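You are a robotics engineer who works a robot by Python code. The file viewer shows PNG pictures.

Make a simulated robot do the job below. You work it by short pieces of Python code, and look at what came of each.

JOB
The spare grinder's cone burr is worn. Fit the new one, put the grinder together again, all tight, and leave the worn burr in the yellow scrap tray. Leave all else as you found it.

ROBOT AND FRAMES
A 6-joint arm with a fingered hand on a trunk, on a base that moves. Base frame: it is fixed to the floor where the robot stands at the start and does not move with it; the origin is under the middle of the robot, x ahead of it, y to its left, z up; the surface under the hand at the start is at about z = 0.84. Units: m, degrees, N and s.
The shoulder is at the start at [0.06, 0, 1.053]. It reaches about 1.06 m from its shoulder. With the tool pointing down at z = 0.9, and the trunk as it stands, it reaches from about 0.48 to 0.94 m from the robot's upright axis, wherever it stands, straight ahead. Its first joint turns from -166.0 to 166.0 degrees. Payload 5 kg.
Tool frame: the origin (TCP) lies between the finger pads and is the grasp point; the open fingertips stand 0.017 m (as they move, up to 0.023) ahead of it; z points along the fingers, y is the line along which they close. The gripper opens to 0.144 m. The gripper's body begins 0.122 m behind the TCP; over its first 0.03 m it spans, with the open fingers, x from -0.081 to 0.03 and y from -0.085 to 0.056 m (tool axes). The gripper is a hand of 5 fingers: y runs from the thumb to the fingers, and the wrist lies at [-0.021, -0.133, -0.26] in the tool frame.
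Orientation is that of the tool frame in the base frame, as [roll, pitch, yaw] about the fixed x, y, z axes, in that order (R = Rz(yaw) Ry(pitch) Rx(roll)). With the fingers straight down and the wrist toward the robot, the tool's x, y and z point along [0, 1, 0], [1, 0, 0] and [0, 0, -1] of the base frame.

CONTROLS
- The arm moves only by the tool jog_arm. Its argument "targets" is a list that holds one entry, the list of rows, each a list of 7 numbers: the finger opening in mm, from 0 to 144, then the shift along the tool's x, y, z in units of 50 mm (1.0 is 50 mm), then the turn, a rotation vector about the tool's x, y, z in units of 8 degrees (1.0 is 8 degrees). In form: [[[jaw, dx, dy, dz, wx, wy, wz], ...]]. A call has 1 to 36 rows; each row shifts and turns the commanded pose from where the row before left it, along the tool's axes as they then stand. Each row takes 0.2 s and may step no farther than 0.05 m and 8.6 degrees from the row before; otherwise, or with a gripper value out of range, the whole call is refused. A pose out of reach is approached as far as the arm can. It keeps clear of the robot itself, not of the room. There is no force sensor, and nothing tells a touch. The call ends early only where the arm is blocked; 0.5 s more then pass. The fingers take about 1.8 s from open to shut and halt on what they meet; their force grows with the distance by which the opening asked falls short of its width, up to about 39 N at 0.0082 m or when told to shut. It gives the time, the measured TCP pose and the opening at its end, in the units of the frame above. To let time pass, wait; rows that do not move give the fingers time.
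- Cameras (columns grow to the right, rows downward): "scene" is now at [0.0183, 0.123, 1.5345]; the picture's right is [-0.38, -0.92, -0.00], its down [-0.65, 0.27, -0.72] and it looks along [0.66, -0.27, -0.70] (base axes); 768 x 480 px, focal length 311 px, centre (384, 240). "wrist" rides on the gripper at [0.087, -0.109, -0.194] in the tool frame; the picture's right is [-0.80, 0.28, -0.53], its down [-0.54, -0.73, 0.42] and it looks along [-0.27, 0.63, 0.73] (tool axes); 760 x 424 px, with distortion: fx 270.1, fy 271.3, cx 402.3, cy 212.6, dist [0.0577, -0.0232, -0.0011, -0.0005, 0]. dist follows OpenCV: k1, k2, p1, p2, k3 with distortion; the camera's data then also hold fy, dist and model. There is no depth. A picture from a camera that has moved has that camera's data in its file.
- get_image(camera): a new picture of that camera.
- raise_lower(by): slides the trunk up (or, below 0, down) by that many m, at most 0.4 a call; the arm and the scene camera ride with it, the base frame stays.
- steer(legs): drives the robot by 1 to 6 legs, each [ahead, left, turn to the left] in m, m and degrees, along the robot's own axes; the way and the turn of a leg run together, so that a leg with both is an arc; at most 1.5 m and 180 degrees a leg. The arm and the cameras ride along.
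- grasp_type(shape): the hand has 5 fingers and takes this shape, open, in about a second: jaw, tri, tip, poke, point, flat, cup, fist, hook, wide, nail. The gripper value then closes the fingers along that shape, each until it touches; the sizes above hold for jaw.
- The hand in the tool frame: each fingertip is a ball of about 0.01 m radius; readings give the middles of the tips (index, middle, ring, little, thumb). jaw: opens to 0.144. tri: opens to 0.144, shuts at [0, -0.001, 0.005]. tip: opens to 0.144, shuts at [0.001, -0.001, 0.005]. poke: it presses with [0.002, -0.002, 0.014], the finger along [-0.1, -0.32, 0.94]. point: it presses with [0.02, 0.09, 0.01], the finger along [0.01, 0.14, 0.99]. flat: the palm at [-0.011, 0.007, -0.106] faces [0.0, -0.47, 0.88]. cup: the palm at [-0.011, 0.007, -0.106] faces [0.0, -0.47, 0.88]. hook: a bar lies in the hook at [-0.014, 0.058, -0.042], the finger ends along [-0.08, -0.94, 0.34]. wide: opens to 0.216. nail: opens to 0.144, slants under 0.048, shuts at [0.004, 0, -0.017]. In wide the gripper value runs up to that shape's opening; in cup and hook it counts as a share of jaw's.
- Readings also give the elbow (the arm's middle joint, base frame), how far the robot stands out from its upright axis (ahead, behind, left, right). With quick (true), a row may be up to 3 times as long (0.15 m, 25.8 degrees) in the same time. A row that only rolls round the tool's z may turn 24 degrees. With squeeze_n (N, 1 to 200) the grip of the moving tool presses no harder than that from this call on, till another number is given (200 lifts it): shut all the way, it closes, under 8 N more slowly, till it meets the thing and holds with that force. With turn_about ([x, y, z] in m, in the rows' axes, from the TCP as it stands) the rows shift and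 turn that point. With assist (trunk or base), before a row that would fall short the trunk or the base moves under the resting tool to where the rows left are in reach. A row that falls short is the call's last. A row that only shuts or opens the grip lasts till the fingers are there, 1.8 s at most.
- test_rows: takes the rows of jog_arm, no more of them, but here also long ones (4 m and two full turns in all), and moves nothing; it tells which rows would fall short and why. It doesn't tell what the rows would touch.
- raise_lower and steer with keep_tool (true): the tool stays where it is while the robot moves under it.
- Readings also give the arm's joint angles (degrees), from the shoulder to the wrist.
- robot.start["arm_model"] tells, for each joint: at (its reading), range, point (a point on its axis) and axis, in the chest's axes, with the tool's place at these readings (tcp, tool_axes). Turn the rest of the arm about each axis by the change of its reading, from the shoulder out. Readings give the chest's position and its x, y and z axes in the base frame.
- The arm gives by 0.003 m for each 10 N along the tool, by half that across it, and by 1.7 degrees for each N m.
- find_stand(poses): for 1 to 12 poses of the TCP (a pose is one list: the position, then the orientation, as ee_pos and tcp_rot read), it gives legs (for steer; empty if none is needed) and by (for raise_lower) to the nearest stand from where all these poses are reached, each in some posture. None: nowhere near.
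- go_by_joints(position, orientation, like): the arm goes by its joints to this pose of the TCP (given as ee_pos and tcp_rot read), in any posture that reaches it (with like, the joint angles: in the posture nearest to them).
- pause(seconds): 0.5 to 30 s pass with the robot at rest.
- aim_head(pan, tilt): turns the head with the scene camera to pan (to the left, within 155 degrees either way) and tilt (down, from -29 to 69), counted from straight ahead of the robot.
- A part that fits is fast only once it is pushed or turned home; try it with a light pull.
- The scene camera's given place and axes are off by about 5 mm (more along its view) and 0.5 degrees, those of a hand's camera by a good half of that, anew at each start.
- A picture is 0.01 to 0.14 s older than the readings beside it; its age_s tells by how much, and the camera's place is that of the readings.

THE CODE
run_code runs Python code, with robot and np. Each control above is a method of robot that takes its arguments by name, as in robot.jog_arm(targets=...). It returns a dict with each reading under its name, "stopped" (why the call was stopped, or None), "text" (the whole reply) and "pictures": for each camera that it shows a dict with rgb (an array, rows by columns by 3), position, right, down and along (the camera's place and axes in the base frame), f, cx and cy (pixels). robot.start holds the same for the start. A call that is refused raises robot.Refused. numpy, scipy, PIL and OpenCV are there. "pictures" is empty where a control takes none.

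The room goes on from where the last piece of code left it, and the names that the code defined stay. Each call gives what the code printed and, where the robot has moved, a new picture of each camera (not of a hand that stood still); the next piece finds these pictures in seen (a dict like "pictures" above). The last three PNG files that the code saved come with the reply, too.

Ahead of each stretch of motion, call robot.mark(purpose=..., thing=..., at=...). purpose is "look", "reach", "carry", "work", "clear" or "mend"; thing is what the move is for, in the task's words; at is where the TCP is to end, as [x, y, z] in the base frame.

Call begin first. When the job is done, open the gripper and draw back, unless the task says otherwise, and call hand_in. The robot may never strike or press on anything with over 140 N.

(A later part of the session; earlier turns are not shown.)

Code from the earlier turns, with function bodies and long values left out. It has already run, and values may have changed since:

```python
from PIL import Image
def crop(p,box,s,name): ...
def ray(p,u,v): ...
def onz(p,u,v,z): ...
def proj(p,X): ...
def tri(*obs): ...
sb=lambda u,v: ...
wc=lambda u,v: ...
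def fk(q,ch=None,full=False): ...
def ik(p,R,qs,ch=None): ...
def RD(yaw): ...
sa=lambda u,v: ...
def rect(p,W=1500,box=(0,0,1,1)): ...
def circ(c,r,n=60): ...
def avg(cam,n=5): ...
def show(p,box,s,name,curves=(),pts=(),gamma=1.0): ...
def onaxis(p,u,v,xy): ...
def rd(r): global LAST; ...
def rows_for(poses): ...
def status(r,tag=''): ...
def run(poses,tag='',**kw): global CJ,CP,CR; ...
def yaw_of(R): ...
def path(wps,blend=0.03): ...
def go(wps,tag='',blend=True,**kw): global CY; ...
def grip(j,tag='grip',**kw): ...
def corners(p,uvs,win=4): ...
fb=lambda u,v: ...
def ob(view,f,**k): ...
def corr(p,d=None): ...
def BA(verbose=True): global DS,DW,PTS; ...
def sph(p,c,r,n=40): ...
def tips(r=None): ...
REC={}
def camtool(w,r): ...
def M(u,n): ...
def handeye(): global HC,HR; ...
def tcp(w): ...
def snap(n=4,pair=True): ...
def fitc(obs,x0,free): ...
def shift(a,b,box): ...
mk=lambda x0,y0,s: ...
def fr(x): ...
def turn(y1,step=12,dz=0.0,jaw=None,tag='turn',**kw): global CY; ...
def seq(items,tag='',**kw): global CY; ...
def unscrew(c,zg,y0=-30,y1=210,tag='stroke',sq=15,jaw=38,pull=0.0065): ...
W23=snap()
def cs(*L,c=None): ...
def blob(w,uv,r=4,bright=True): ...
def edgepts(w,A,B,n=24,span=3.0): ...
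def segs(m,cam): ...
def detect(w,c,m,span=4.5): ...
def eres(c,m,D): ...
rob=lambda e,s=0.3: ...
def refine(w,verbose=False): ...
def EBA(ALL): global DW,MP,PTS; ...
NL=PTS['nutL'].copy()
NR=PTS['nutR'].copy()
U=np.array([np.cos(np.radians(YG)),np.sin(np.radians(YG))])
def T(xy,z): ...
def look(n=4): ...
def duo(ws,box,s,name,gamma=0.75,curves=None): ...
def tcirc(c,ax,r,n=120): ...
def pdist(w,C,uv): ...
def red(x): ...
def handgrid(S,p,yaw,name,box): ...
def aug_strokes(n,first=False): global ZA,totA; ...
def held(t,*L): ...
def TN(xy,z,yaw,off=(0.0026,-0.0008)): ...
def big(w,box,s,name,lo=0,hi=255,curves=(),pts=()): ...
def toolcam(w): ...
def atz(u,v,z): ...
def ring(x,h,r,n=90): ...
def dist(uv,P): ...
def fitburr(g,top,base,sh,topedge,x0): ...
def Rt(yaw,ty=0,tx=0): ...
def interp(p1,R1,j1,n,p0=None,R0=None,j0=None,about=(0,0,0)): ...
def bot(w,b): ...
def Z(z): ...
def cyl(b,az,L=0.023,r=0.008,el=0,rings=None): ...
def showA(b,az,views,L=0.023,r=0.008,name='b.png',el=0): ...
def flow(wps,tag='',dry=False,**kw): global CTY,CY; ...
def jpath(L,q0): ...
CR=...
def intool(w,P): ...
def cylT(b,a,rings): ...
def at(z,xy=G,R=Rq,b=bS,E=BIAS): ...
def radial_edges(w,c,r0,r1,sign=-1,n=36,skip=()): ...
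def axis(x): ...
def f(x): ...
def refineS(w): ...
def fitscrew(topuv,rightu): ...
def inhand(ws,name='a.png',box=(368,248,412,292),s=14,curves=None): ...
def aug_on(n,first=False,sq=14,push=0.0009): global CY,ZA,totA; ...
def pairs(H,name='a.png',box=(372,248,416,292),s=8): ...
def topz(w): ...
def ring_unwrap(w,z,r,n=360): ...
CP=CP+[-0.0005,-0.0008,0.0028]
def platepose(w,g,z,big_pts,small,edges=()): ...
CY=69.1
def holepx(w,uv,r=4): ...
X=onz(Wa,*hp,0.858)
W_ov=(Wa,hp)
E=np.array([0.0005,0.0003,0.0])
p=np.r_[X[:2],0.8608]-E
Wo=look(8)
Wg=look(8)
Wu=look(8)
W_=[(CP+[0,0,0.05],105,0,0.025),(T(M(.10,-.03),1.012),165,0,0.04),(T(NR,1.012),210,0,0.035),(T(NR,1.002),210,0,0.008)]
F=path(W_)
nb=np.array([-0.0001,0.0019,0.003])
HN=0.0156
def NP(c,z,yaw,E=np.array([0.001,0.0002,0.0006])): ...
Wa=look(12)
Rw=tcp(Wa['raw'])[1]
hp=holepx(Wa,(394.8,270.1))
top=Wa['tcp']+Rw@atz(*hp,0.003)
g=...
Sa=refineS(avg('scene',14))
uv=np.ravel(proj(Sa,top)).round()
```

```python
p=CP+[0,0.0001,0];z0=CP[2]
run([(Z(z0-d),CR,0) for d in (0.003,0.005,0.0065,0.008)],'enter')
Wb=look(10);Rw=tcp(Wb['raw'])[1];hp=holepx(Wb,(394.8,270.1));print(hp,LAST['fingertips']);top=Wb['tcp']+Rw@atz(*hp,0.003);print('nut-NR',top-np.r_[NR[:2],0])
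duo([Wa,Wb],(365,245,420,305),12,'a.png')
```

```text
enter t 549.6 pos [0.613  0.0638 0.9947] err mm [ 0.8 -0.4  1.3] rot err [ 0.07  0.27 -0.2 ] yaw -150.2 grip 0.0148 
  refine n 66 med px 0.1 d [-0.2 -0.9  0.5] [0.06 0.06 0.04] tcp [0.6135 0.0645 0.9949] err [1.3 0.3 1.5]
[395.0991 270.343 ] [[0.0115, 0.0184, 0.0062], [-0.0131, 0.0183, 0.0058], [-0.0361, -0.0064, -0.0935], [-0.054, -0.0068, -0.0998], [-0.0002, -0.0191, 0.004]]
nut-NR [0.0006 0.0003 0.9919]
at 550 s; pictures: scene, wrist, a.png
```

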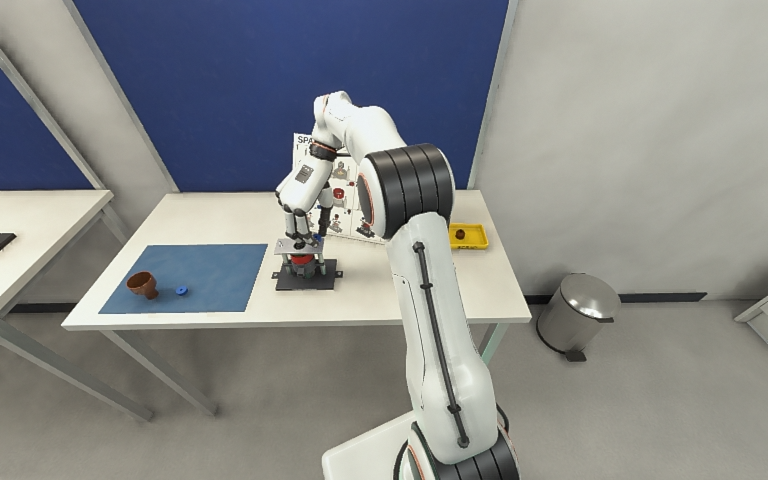

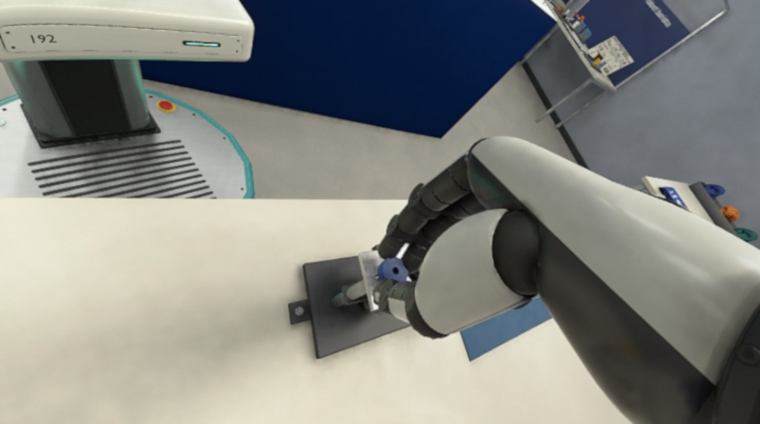

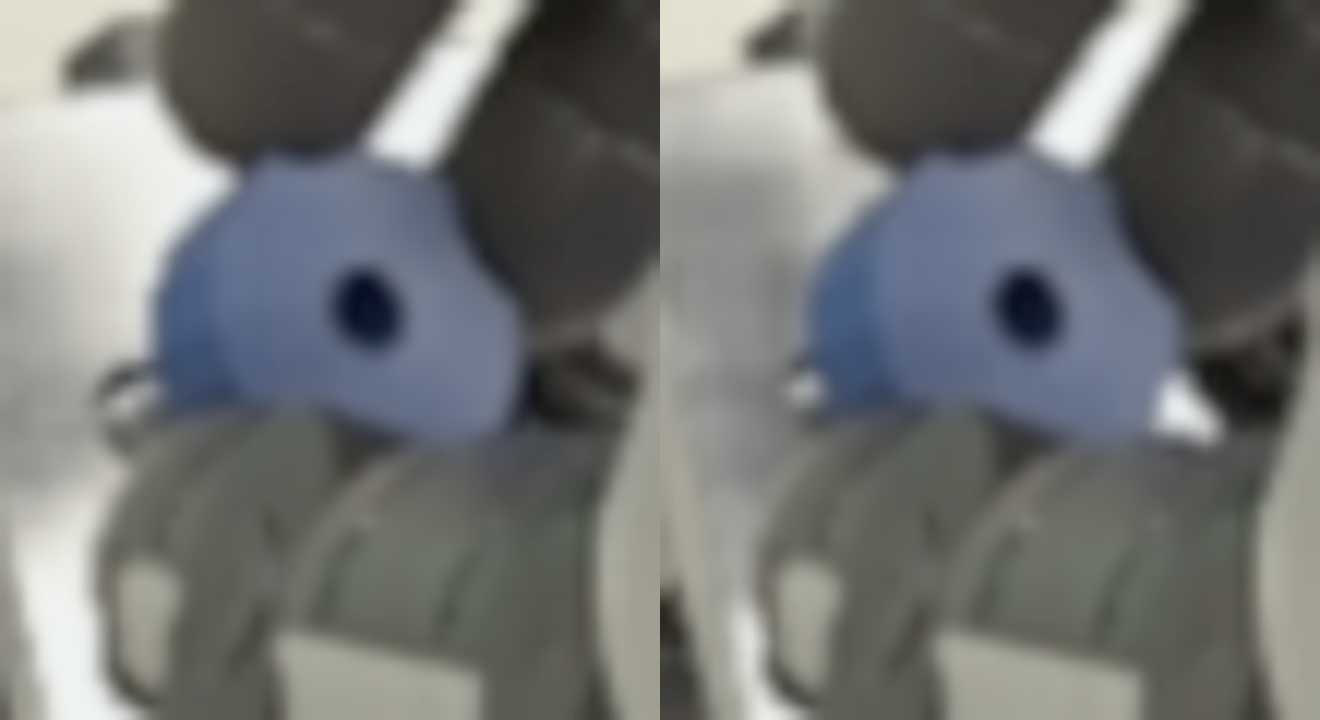

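```python
p=CP+[-0.0002,-0.0002,0]
run([(Z(z),CR,0) for z in (0.990,0.987,0.9845,0.9822)],'down')
Wc=look(10);Rw=tcp(Wc['raw'])[1];hp=holepx(Wc,(394.8,270.1));print(hp,LAST['fingertips']);top=Wc['tcp']+Rw@atz(*hp,0.003);print('nut-NR',top-np.r_[NR[:2],0])
duo([Wb,Wc],(365,245,420,305),12,'a.png')
```

```text
down t 550.5 pos [0.6129 0.0631 0.985 ] err mm [ 0.9 -0.9  2.8] rot err [ 0.11  0.41 -0.2 ] yaw -150.2 grip 0.0155 
  refine n 65 med px 0.12 d [0.2 0.5 0.6] [-0.09  0.1  -0.04] tcp [0.6128 0.0637 0.9851] err [ 0.8 -0.3  2.9]
[394.7744 269.7362] [[0.0131, 0.0179, 0.0043], [-0.0123, 0.0175, 0.0055], [-0.0361, -0.0064, -0.0935], [-0.054, -0.0068, -0.0998], [-0.0002, -0.0191, 0.004]]
nut-NR [-0.0007 -0.0004  0.9821]
at 551 s; pictures: scene, wrist, a.png
```

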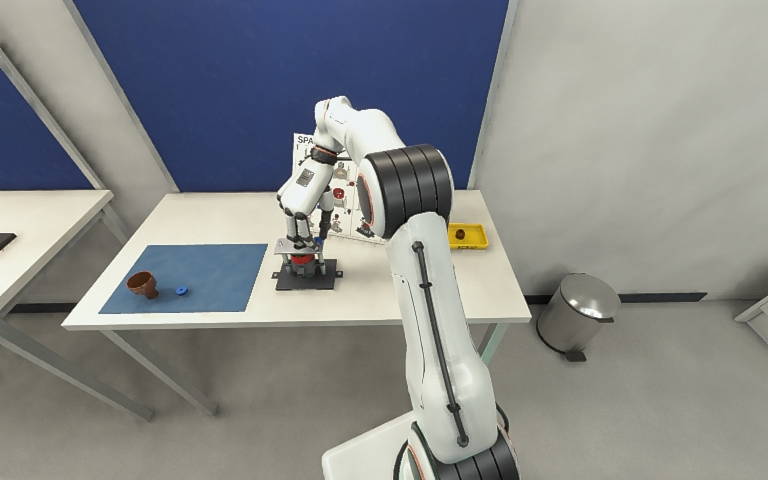

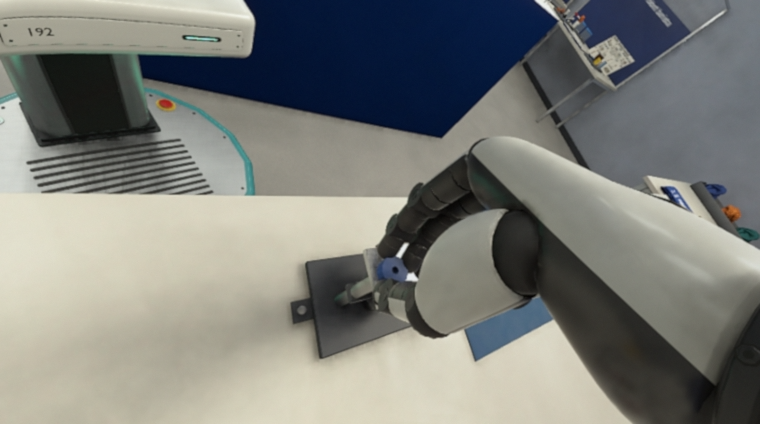

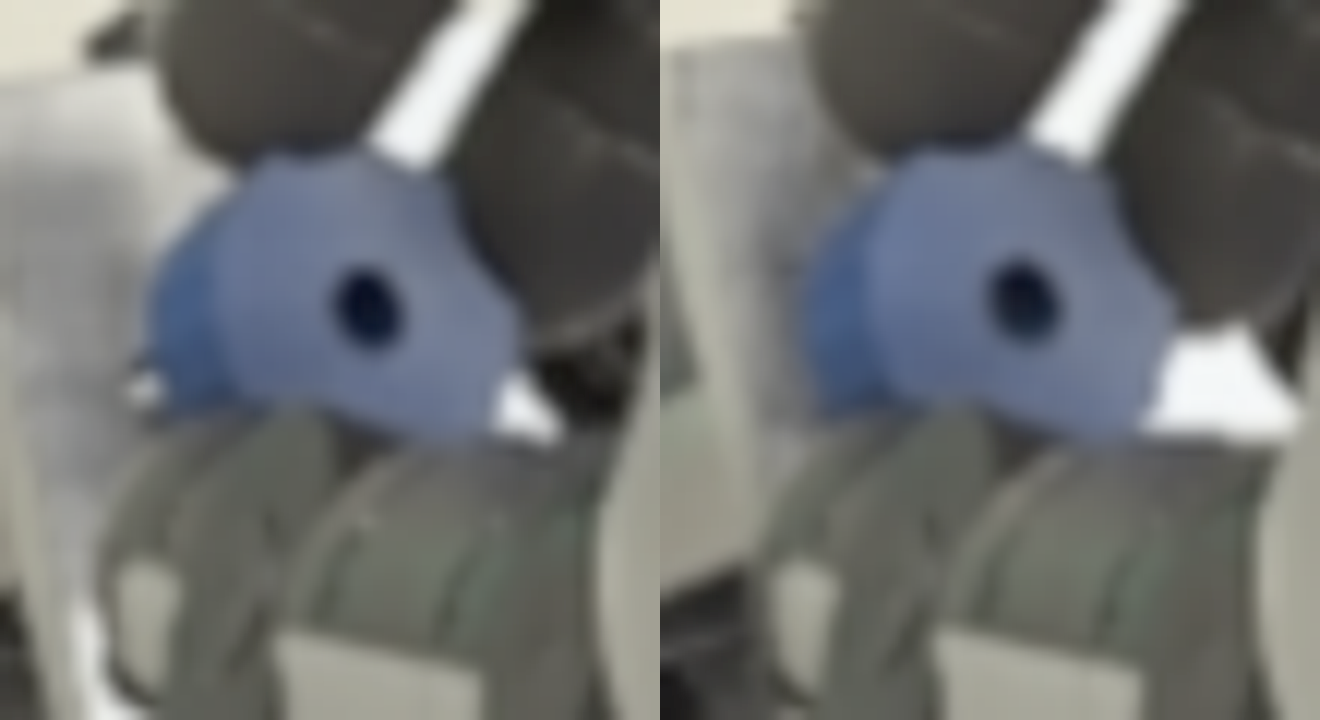

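```python
def nut_stroke(c,z,y0,y1,sq,first=False,dz=0.0006,push=0.0006,step=14,tag='stroke'):
    global CY
    L=[]
    if not first:
        n=int(np.ceil(abs(y0-CY)/21));zc=CP[2]
        L+=[(CP.copy(),CR,38)]
        for i in range(1,n+1):
            y=CY+(y0-CY)*i/n;q=NP(c,z,y);q[2]=zc+(q[2]-zc)*min(1,2*i/n);L.append((q,RD(y),38))
        L+=[(NP(c,z,y0),RD(y0),0)]
    n=int(np.ceil(abs(y1-y0)/step))
    for i in range(1,n+1):
        y=y0+(y1-y0)*i/n;L.append((NP(c,z-(push if first else push*min(1,i/2))-dz*i/n,y),RD(y),0))
    run(L[:-n],'regrip',squeeze_n=sq) if (not first and len(L)>36) else None
    run(L[-n:] if (not first and len(L)>36) else L,tag,squeeze_n=sq);CY=y1
    w=look(5);hp=holepx(w,(394.8,270.5));ft=LAST['fingertips']
    print('   hole',hp.round(2),'top',onaxis(w,*hp,c[:2]).round(4),'tips',ft[0],ft[1],ft[4]);return w
robot.mark(purpose='work',thing='right blue thumb nut',at=[*map(float,NR[:2]),0.982])
HR_=[nut_stroke(NR,0.9845,210,-62,14,first=True,push=0.0012)]
HR_.append(nut_stroke(NR,0.9842,210,-62,14))
duo(HR_,(365,245,420,305),12,'a.png')
```

```text
stroke t 555.4 pos [0.6132 0.0661 0.9846] err mm [ 0.1 -0.5  2.5] rot err [-0.63  0.12 -0.  ] yaw -62.0 grip 0.0147 
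  refine n 36 med px 0.06 d [0.2 0.4 0.6] [ 0.01  0.02 -0.04] tcp [0.6147 0.0661 0.9854] err [ 1.6 -0.5  3.3]
   hole [395.82 269.72] top [0.6123 0.0655 0.983 ] tips [0.0129, 0.0171, 0.0044] [-0.0113, 0.018, 0.0065] [-0.0002, -0.0191, 0.004]
stroke t 566.1 pos [0.6137 0.0661 0.9851] err mm [ 0.6 -0.5  2.7] rot err [-0.4 -0.1 -0.3] yaw -62.3 grip 0.0165 
  refine n 40 med px 0.08 d [-0.5 -0.2 -0.7] [-0.03 -0.04  0.05] tcp [0.6146 0.0675 0.9848] err [1.5 0.9 2.4]
   hole [394.03 269.34] top [0.6123 0.0659 0.9807] tips [0.0128, 0.018, 0.0056] [-0.0136, 0.0177, 0.0052] [-0.0013, -0.0189, 0.004]
at 566 s; pictures: scene, wrist, a.png
```

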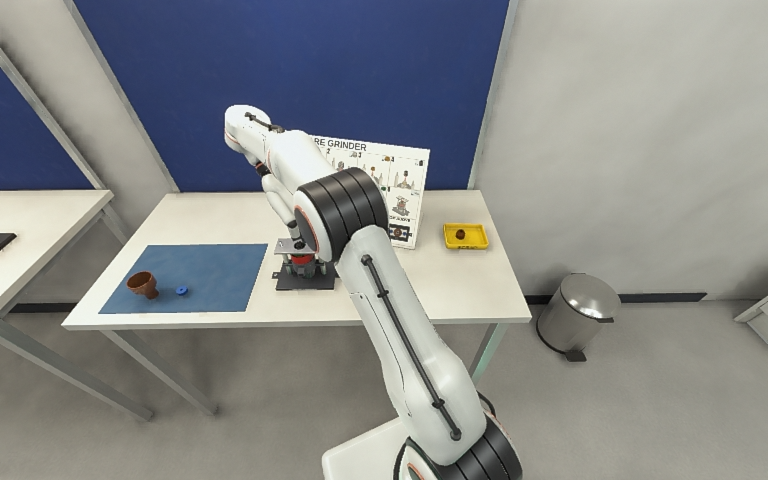

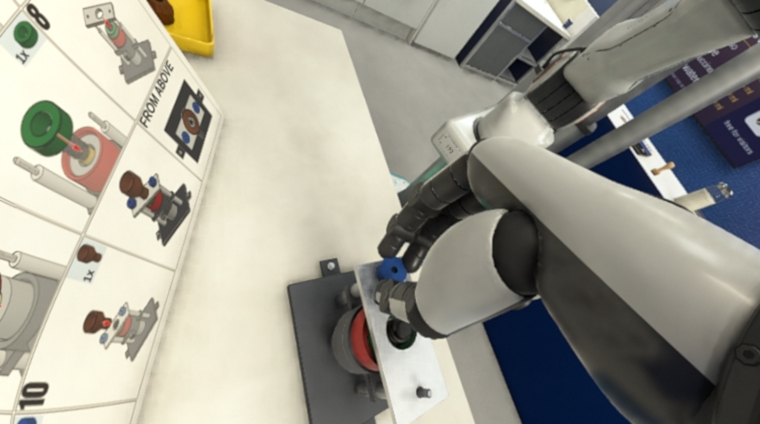

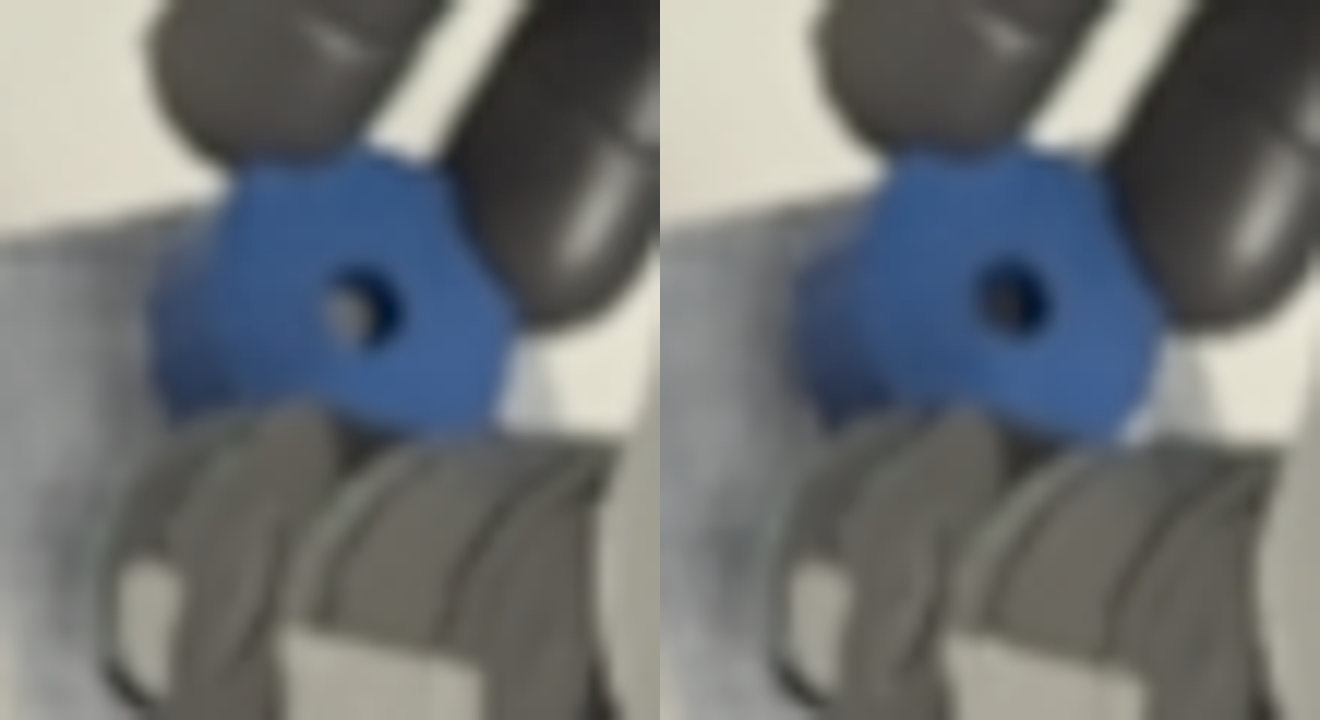

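```python
HR_.append(nut_stroke(NR,0.9830,210,-62,14,push=0.0002))
HR_.append(nut_stroke(NR,0.9824,210,-62,16,push=0.0))
duo(HR_[1:]+[refine(W23)],(370,248,420,302),8,'a.png')
```

```text
stroke t 576.7 pos [0.6149 0.0679 0.9847] err mm [1.8 1.3 3.1] rot err [-0.09  0.18 -0.3 ] yaw -62.3 grip 0.0192 
  refine n 40 med px 0.07 d [-0.8 -0.2  0.2] [ 0.04 -0.08  0.04] tcp [0.6151 0.0682 0.9851] err [2.  1.6 3.5]
   hole [394.78 267.78] top [0.6123 0.0657 0.9826] tips [0.0114, 0.0199, 0.0043] [-0.0136, 0.0177, 0.0052] [-0.0002, -0.0176, 0.0043]
stroke t 587.5 pos [0.6136 0.0665 0.9871] err mm [ 0.5 -0.1  5.9] rot err [-0.04 -0.36 -0.3 ] yaw -62.3 grip 0.0175 
  refine n 42 med px 0.06 d [-0.  -0.3 -0.4] [ 0.01 -0.01 -0.  ] tcp [0.6149 0.0675 0.986 ] err [1.8 0.9 4.8]
   hole [393.77 269.51] top [0.6123 0.066  0.9811] tips [0.0123, 0.0178, 0.0041] [-0.0136, 0.0177, 0.0052] [-0.0024, -0.018, 0.0045]
at 587 s; pictures: scene, wrist, a.png
```

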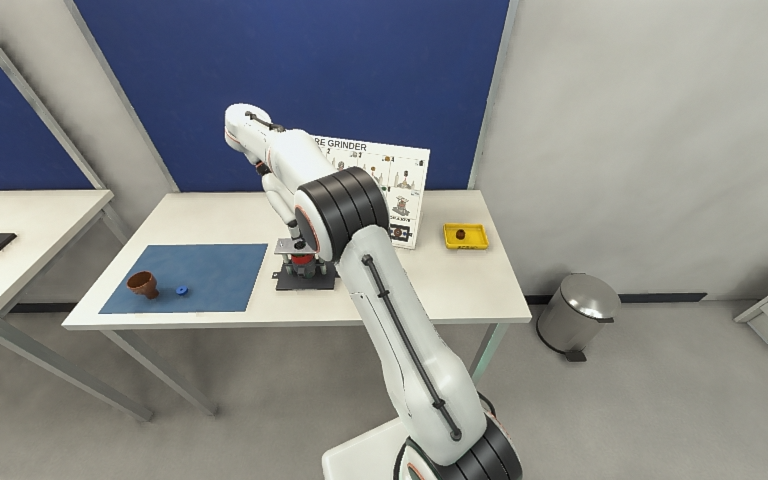

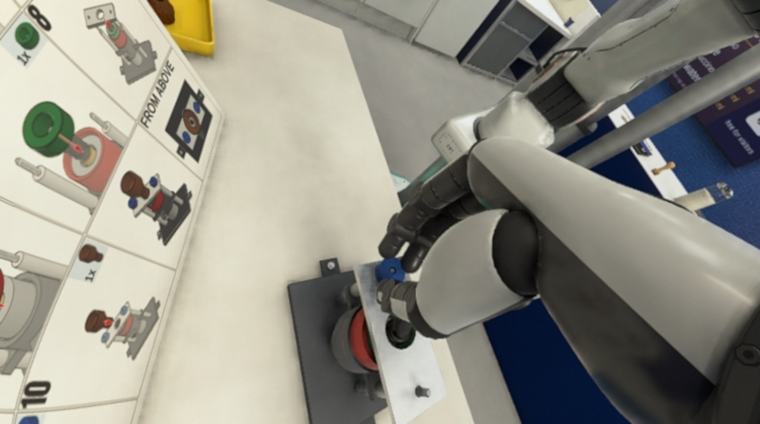

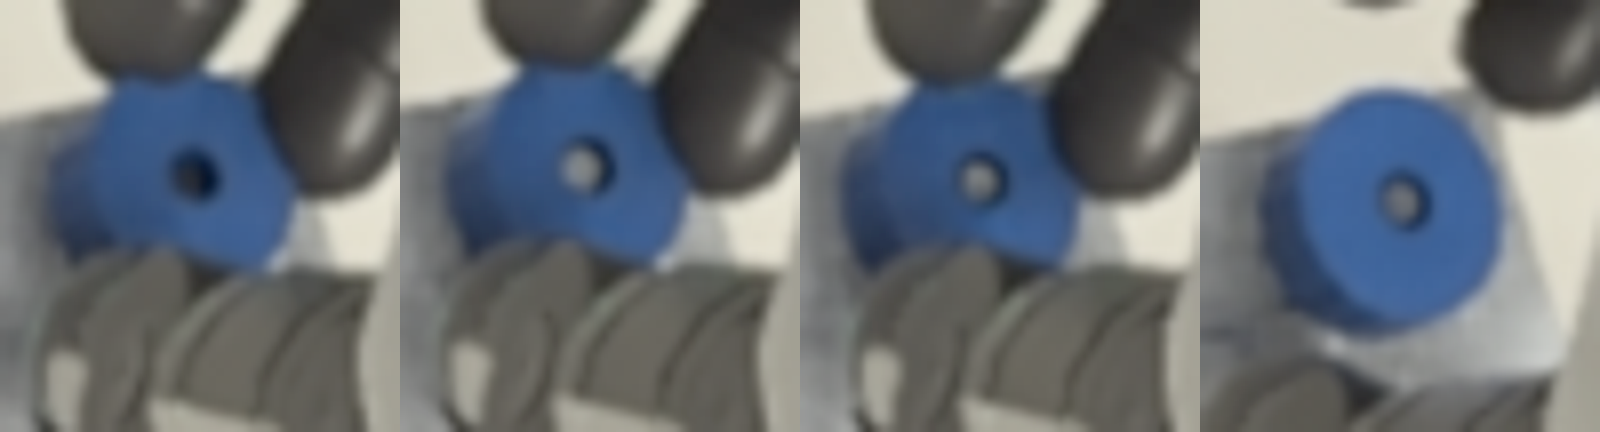

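```python
def back(c,z,y0,E):
    global CY
    n=int(np.ceil(abs(y0-CY)/21));zc=CP[2];L=[(CP.copy(),CR,38)]
    for i in range(1,n+1):
        y=CY+(y0-CY)*i/n;q=NP(c,z,y,E);q[2]=zc+(q[2]-zc)*min(1,2*i/n);L.append((q,RD(y),38))
    run(L,'back');CY=y0
E0=np.array([0.001,0.0002,0.0006])
back(NR,0.9812,130,E0);Wa=look(8)
g=show(Wa,(365,245,420,305),13,'a.png',curves=cs((0.9788,0.0128),(0.9788,0.003),c=NR[:2]))
```

```text
back t 591.9 pos [0.6113 0.0625 0.9853] err mm [ 1.5 -2.2  4.7] rot err [ 0.06 -0.08 -0.1 ] yaw 129.9 grip 0.04 
  refine n 137 med px 0.19 d [ 0.7 -1.5 -1.1] [ 0.01 -0.03 -0.04] tcp [0.6119 0.0629 0.9845] err [ 2.1 -1.8  3.9]
at 592 s; pictures: scene, wrist, a.png
```

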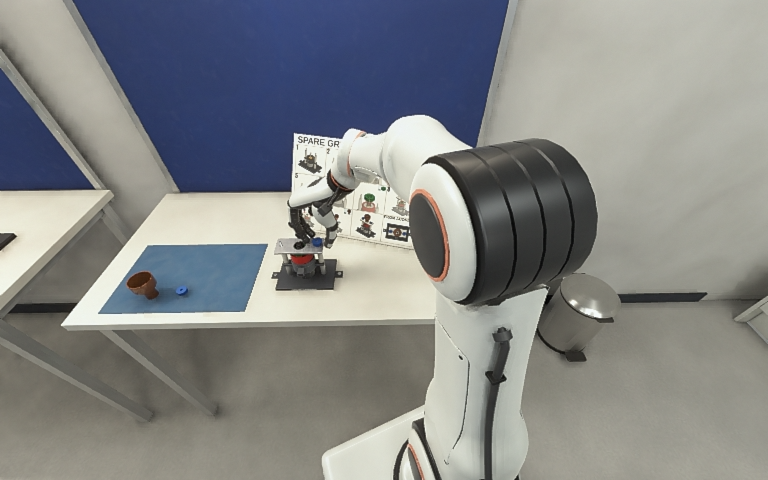

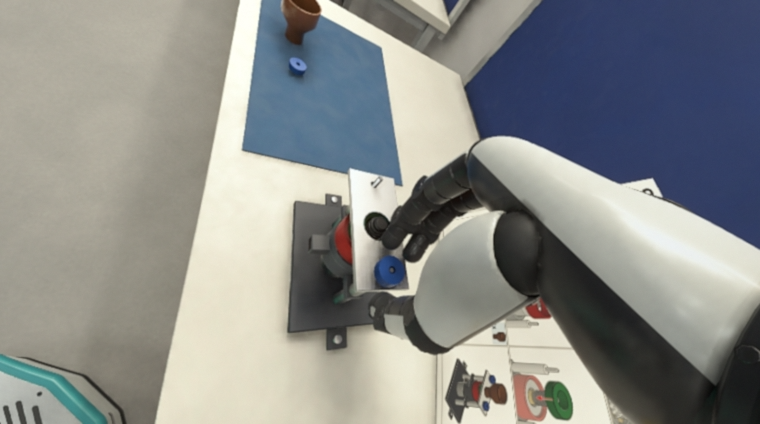

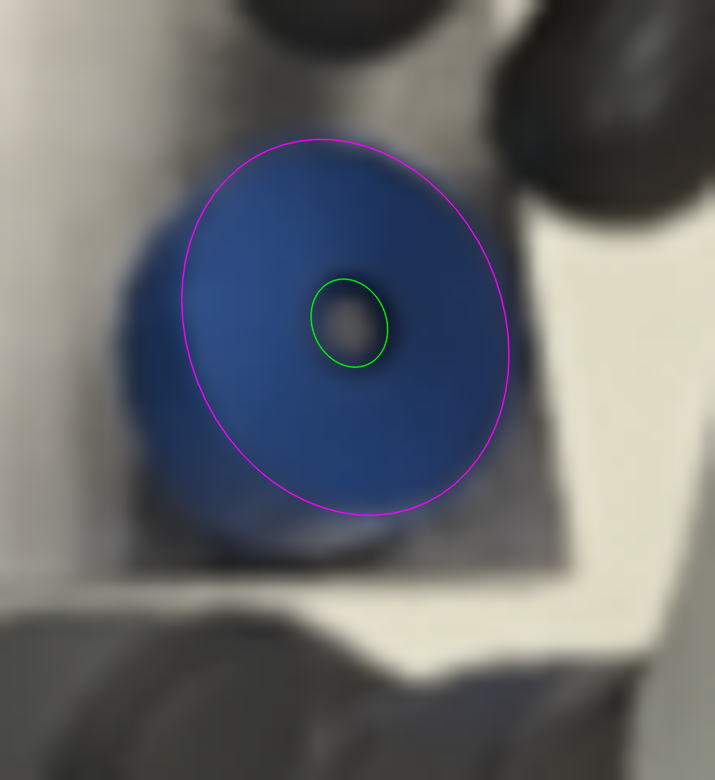

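```python
CP=CP+[0.001,-0.0015,0.0032]
def twist(c,z,y1,sq=None,step=11,grip_first=False,tag='twist'):
    global CY
    L=[]
    if grip_first: L+=[(NP(c,z,CY),CR,38),(NP(c,z,CY),CR,0)]
    n=int(np.ceil(abs(y1-CY)/step))
    L+=[(NP(c,z,CY+(y1-CY)*i/n),RD(CY+(y1-CY)*i/n),0) for i in range(1,n+1)]
    run(L,tag,**({'squeeze_n':sq} if sq else {}));CY=y1
    w=look(5);ft=LAST['fingertips'];print('   tips',ft[0],ft[1],ft[4]);return w
T1=twist(NR,0.9818,20,28,grip_first=True)
duo([HR_[-1],T1],(365,245,420,305),12,'a.png')
```

```text
twist t 596.1 pos [0.6114 0.0675 0.9814] err mm [ 0.6 -0.1  0.2] rot err [-0.09 -0.03  0.2 ] yaw 20.2 grip 0.0171 
  refine n 99 med px 0.06 d [ 0.4 -0.1 -0.9] [ 0.07 -0.11 -0.1 ] tcp [0.6121 0.068  0.9816] err [1.3 0.4 0.4]
   tips [0.0117, 0.017, 0.005] [-0.0136, 0.0161, 0.0059] [-0.0052, -0.0177, 0.0028]
at 596 s; pictures: scene, wrist, a.png
```

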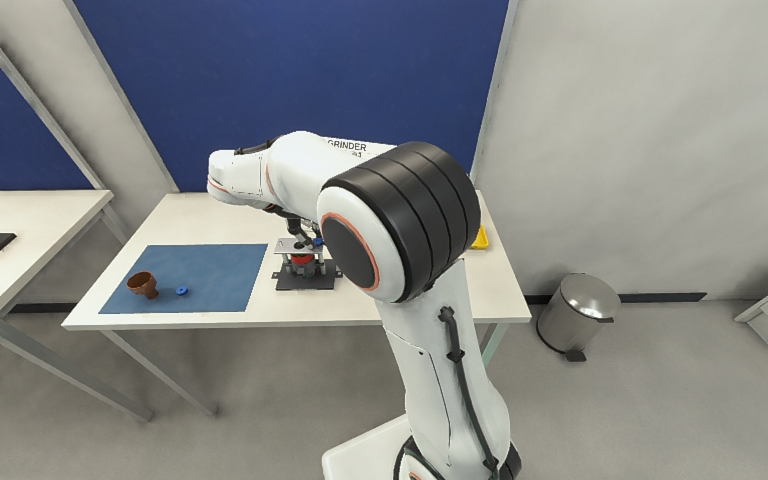

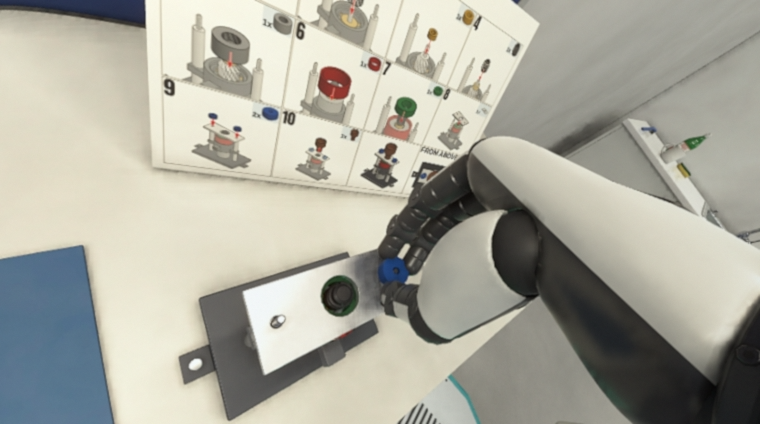

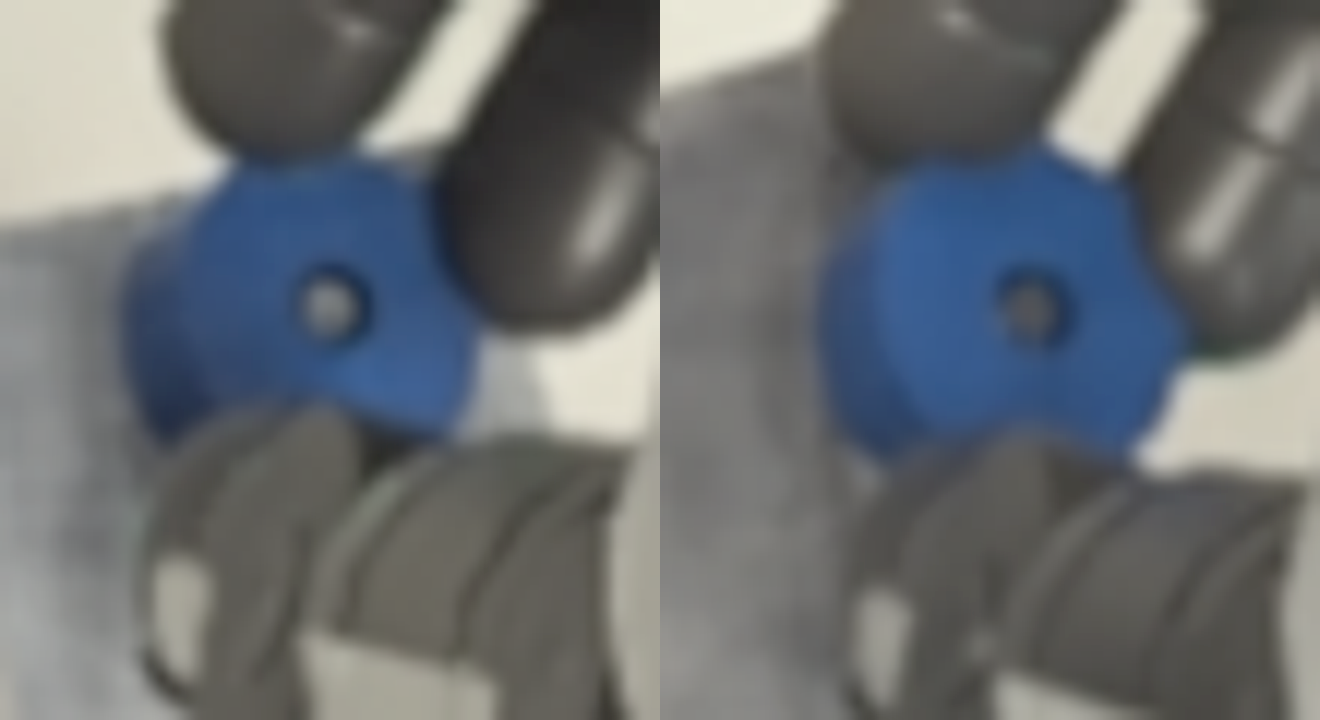

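```python
T2=twist(NR,0.9818,-30,33,step=10)
p=CP.copy();run([(p+[0,0,0.0018],CR,0),(p+[0,0,0.0036],CR,0)],'pull');T3=look(5);print(LAST['fingertips'])
ims=[]
for w in (T2,T3,refine(W23)):
    uv=np.ravel(proj(w,np.r_[NR[:2],0.9788])).round();show(w,(uv[0]-24,uv[1]-22,uv[0]+22,uv[1]+24),11,'a.png',curves=cs((0.9788,0.0128),(0.9788,0.003),c=NR[:2]),gamma=.8);ims.append(np.array(Image.open('a.png')))
Image.fromarray(np.concatenate(ims,1)).save('a.png')
```

```text
twist t 597.6 pos [0.612  0.0673 0.9812] err mm [-0.4 -0.1  0. ] rot err [-0.4   0.11  0.8 ] yaw -29.2 grip 0.0151 
  refine n 39 med px 0.07 d [ 0.4 -0.3  0.2] [0.01 0.07 0.04] tcp [0.6128 0.0678 0.9797] err [ 0.4  0.4 -1.5]
   tips [0.0136, 0.0164, 0.0055] [-0.0132, 0.0161, 0.0057] [-0.0058, -0.0164, 0.0016]
pull t 598.3 pos [0.6135 0.0684 0.9816] err mm [ 1.1  1.  -3.2] rot err [-0.3   0.28  0.9 ] yaw -29.1 grip 0.0151 
  refine n 39 med px 0.08 d [-0.8 -0.4 -0.2] [-0.   -0.05  0.1 ] tcp [0.613  0.0679 0.981 ] err [ 0.6  0.5 -3.8]
[[0.0128, 0.0172, 0.0056], [-0.0145, 0.0152, 0.0054], [-0.0363, -0.0064, -0.0929], [-0.0518, -0.0079, -0.0999], [-0.0042, -0.0184, 0.0034]]
at 598 s; pictures: scene, wrist, a.png
```

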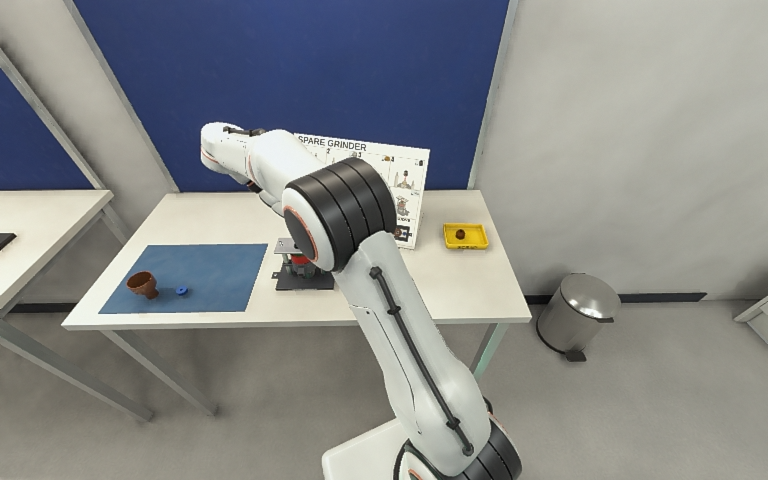

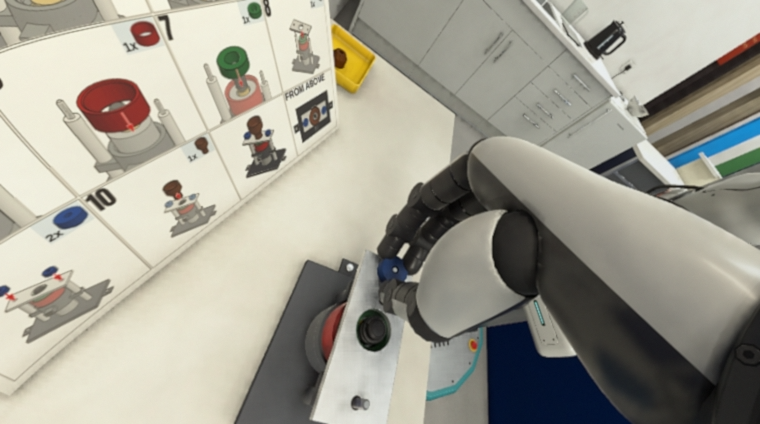

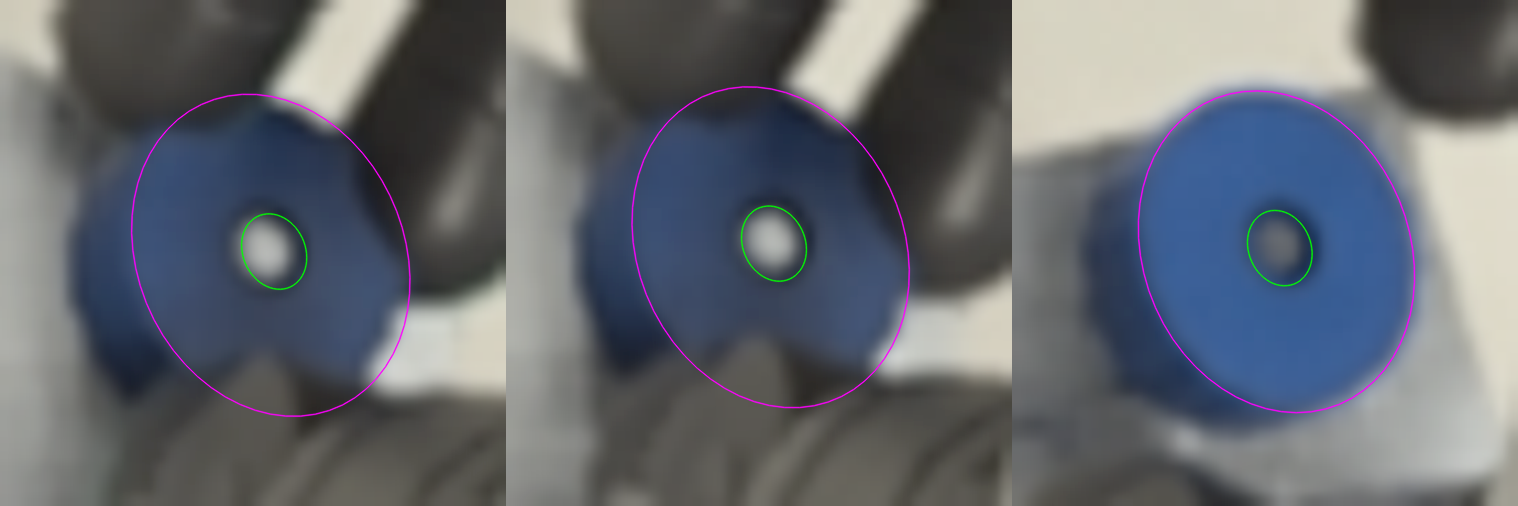

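```python
robot.mark(purpose='clear',thing='right blue thumb nut',at=[*map(float,NR[:2]),1.01])
p=CP.copy();run([(p-[0,0,0.0025],CR,40)],'open') if False else None
run([(p-[0,0,0.002],CR,0),(p-[0,0,0.002],CR,40)],'open')
NAt=np.array([0.6973,0.4377])
robot.mark(purpose='reach',thing='left blue thumb nut',at=[*map(float,NAt),0.8608])
go([(Z(1.012),-28,40,0.015),(T(M(.13,-.03),1.014),45,40,0.04),(T(NAt,0.915),95,42,0.038),(T(NAt,0.886),95,42,0.012)],'over nut')
Wa=look(10);hp=holepx(Wa,np.ravel(proj(Wa,np.r_[NAt,0.858])));X=onz(Wa,*hp,0.858);print(hp,X)
g=show(Wa,(345,245,415,315),10,'a.png',curves=cs((0.858,0.0128),(0.858,0.003),c=X[:2]),gamma=.8)
```

```text
open t 600.0 pos [0.6137 0.0673 0.9831] err mm [ 1.3 -0.1  0.3] rot err [-0.31  0.06 -0.1 ] yaw -30.1 grip 0.0403 
over nut t 604.5 pos [0.6987 0.4383 0.8857] err mm [2.3 0.2 0.3] rot err [-0.21  0.08 -0.1 ] yaw 94.9 grip 0.0423 
  refine n 88 med px 0.04 d [-0.9  0.9  0.1] [-0.05 -0.04 -0.02] tcp [0.6992 0.4396 0.8845] err [ 2.8  1.5 -0.9]
[381.438  281.4884] [0.697  0.4381 0.858 ]
at 605 s; pictures: scene, wrist, a.png
```

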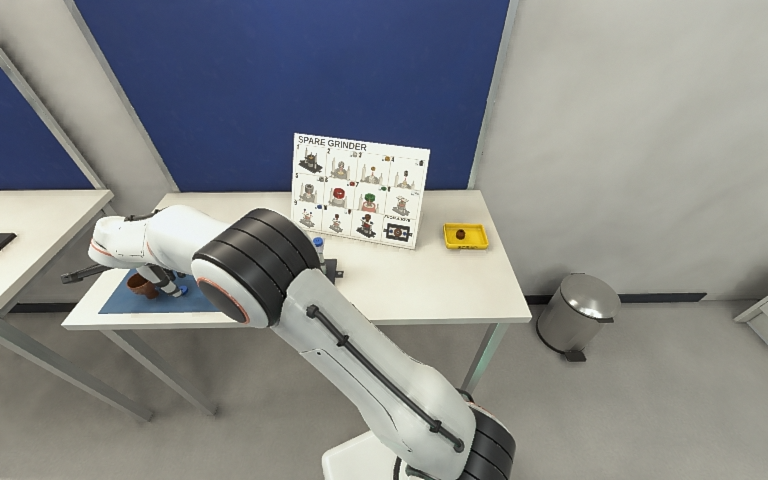

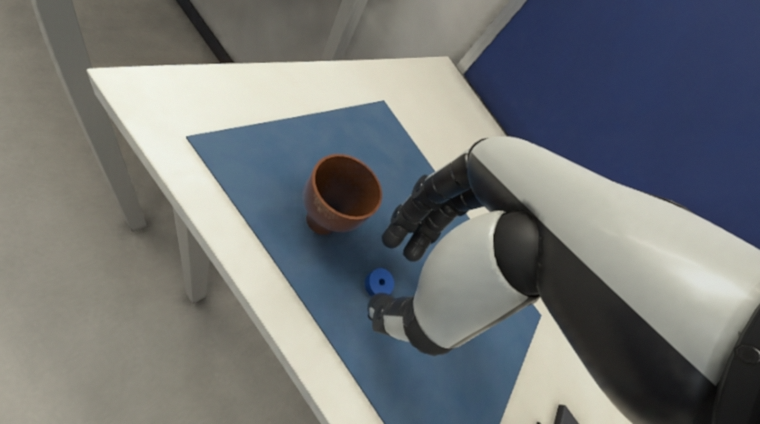

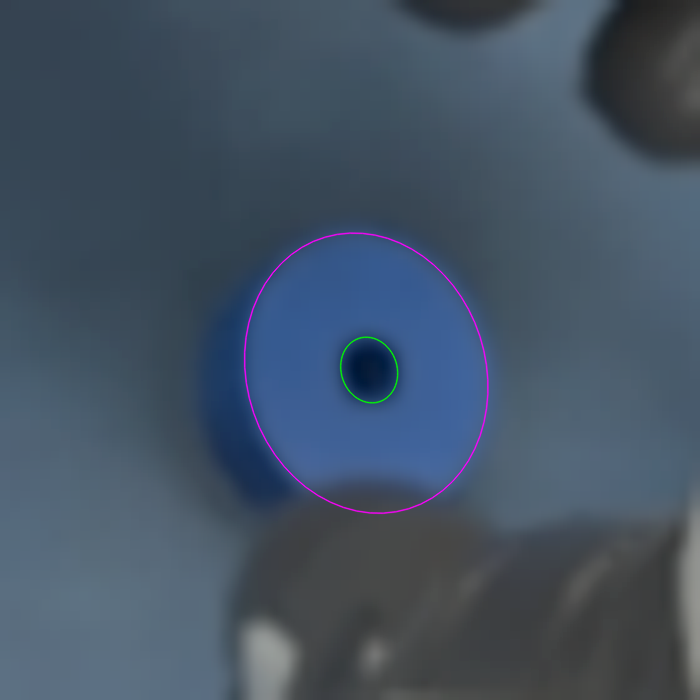

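```python
E=np.array([0.0022,0.0011,-0.0004])
p=NP(X,0.8609,95,E)
go([(p,95,38,0.009)],'at nut');Wo=look(6)
run([(p,CR,0)],'grip',squeeze_n=12);Wg=look(8);print(LAST['fingertips'],holepx(Wo,(394,271)),holepx(Wg,(394,271)))
robot.mark(purpose='carry',thing='left blue thumb nut',at=[*map(float,NL[:2]),0.984])
if 0.012<LAST['grip_width']<0.02:
    W_=[(CP+[0,0,0.012],95,0,0.006),(CP+np.r_[-0.02*U,0.07],100,0,0.025),(T(M(.12,-.02),1.014),170,0,0.04),(NP(NL,1.012,210,E0),210,0,0.03),(NP(NL,1.002,210,E0),210,0,0.008)]
    F=path(W_);tx=robot.test_rows(targets=[rows_for([(f[:3],RD(f[3]),f[4]) for f in F])])['text'];print(len(F),tx[:100])
    if tx.startswith('every'): go(W_,'over stud')
Wa=look(12);Rw=tcp(Wa['raw'])[1];hp=holepx(Wa,(394.8,270.1));print(hp,LAST['fingertips'])
zt=Wg['tcp'][2]-0.8579;print(zt,atz(*hp,zt))
top=Wa['tcp']+Rw@atz(*hp,zt);print('nut-NL',top-np.r_[NL[:2],0])
g=show(Wa,(355,240,425,310),12,'a.png',curves=cs((top[2],0.0128),(top[2]-0.009,0.0128),c=top[:2])+cs((0.9785,0.0025),(0.9632,0.0025),(0.9632,0.0037),c=NL[:2]),gamma=.8)
Sa=refineS(avg('scene',14));uv=np.ravel(proj(Sa,top)).round();gS=big(Sa,(uv[0]-14,uv[1]-10,uv[0]+16,uv[1]+20),26,'b.png',10,230,curves=cs((top[2],0.0128),(top[2]-0.009,0.0128),c=top[:2])+cs((0.9785,0.0025),(0.9632,0.0025),c=NL[:2]))
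```

```text
at nut t 605.7 pos [0.6953 0.4365 0.8603] err mm [ 2.4 -0.4 -1. ] rot err [-0.11  0.09 -0.2 ] yaw 94.8 grip 0.0365 
  refine n 87 med px 0.05 d [-0.1 -0.1 -0.2] [-0.01  0.04 -0.07] tcp [0.6956 0.4376 0.8605] err [ 2.6  0.7 -0.8]
grip t 607.0 pos [0.6952 0.4366 0.8604] err mm [ 2.3 -0.3 -0.9] rot err [-0.11  0.09 -0.2 ] yaw 94.8 grip 0.015 
  refine n 87 med px 0.05 d [-0.1 -0.2 -0.2] [-0.01  0.04 -0.07] tcp [0.6955 0.4378 0.8606] err [ 2.6  0.9 -0.7]
[[0.013, 0.0162, 0.007], [-0.0133, 0.0162, 0.0063], [-0.0361, -0.0098, -0.0824], [-0.0506, -0.0106, -0.0914], [0.0002, -0.0209, 0.0037]] [394.5044 270.0127] [394.8903 272.1002]
21 every row is in reach
fingertips at the last pose, as now bent (base frame): [[0.63, 0.161, 0.996], 
over stud t 611.7 pos [0.6508 0.1535 1.0022] err mm [3.1 0.3 0.8] rot err [-0.06  0.31 -0.  ] yaw -150.0 grip 0.0137 
  refine n 90 med px 0.06 d [ 0.3 -0.6 -0.3] [ 0.01  0.05 -0.04] tcp [0.6497 0.1535 1.0018] err [2.  0.3 0.4]
[395.1315 271.9401] [[0.0127, 0.0155, 0.0058], [-0.0128, 0.0171, 0.0052], [-0.0351, -0.006, -0.0925], [-0.0521, -0.0078, -0.0998], [0.0003, -0.0204, 0.0036]]
0.0027031411700069174 [-0.0008  0.0004  0.0027]
nut-NL [ 0.0023 -0.0008  0.9991]
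  scene refine 216 0.11 [ 0.2  0.2 -0.3] [-0.03  0.01  0.03]
at 612 s; pictures: scene, wrist, a.png, b.png
```

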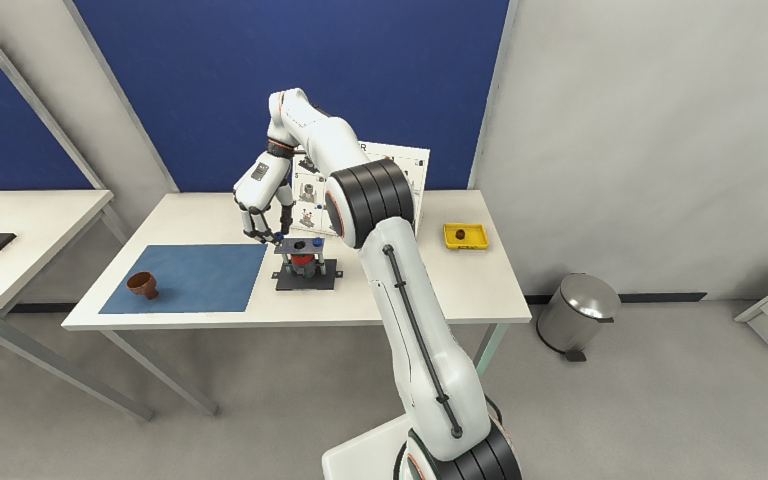

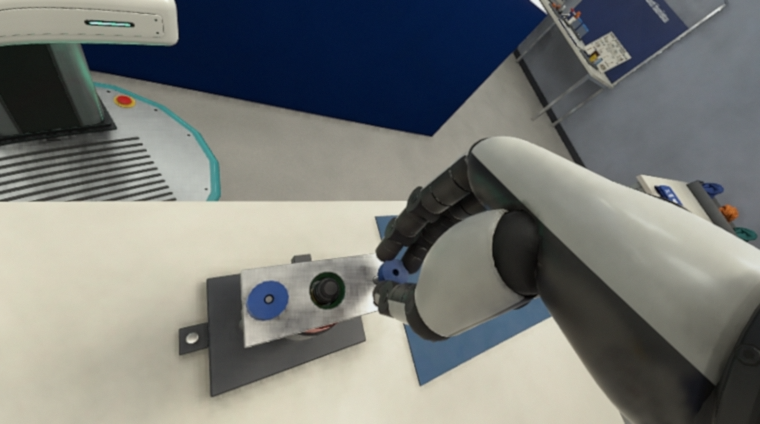

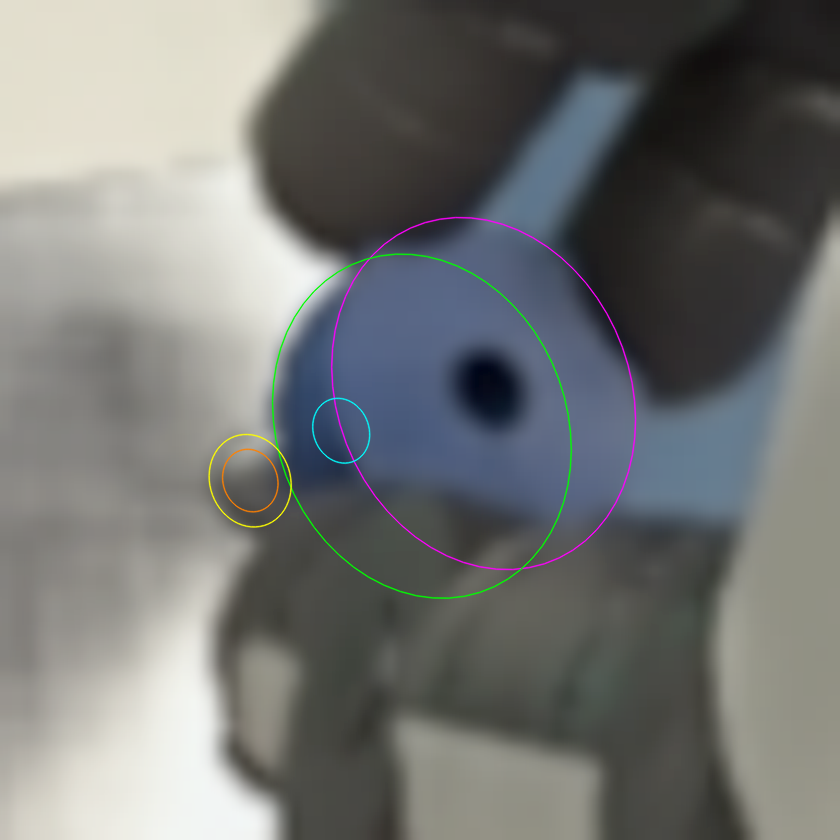

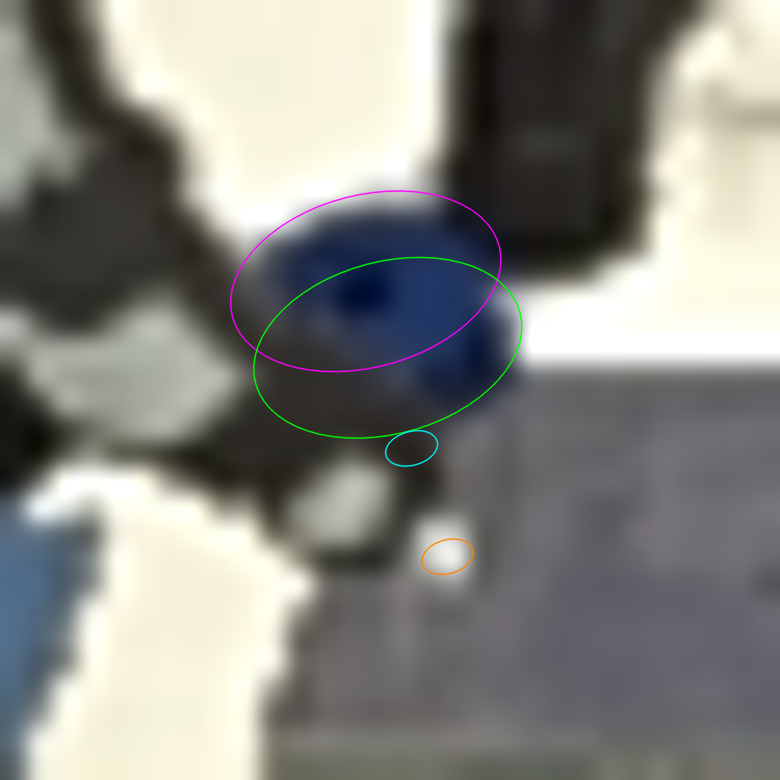

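```python
import linecache
nb=np.array([-0.0008,0.0004,0.0027])
robot.mark(purpose='carry',thing='left blue thumb nut',at=[0.6479,0.1551,0.985])
seq([('to',CP+np.array([-0.0016,0.0007,-0.003]),2)],'trim')
Wb=look(5);hp=holepx(Wb,(395.1,271.9));print(hp)
Rw=tcp(Wb['raw'])[1]
nt=Wb['tcp']+Rw@nb;print('nut',nt.round(4),(nt-NL).round(4))
show(Wb,(340,220,460,340),7,'a.png',[circ(NL[:2],0.9785,0.003)] if False else [])
```

```text
trim t 612.4 pos [0.6486 0.1528 0.9984] err mm [ 2.5 -1.1 -0. ] rot err [-0.03  0.45 -0.2 ] yaw -150.2 grip 0.0137 
  refine n 88 med px 0.08 d [-0.2 -0.2  0.1] [-0.02  0.01 -0.01] tcp [0.6481 0.1542 0.9986] err [1.9 0.3 0.2]
[395.1504 271.9391]
nut [0.6485 0.1549 0.9959] [ 0.0007 -0.0001  0.0171]
at 612 s; pictures: scene, wrist, a.png
```

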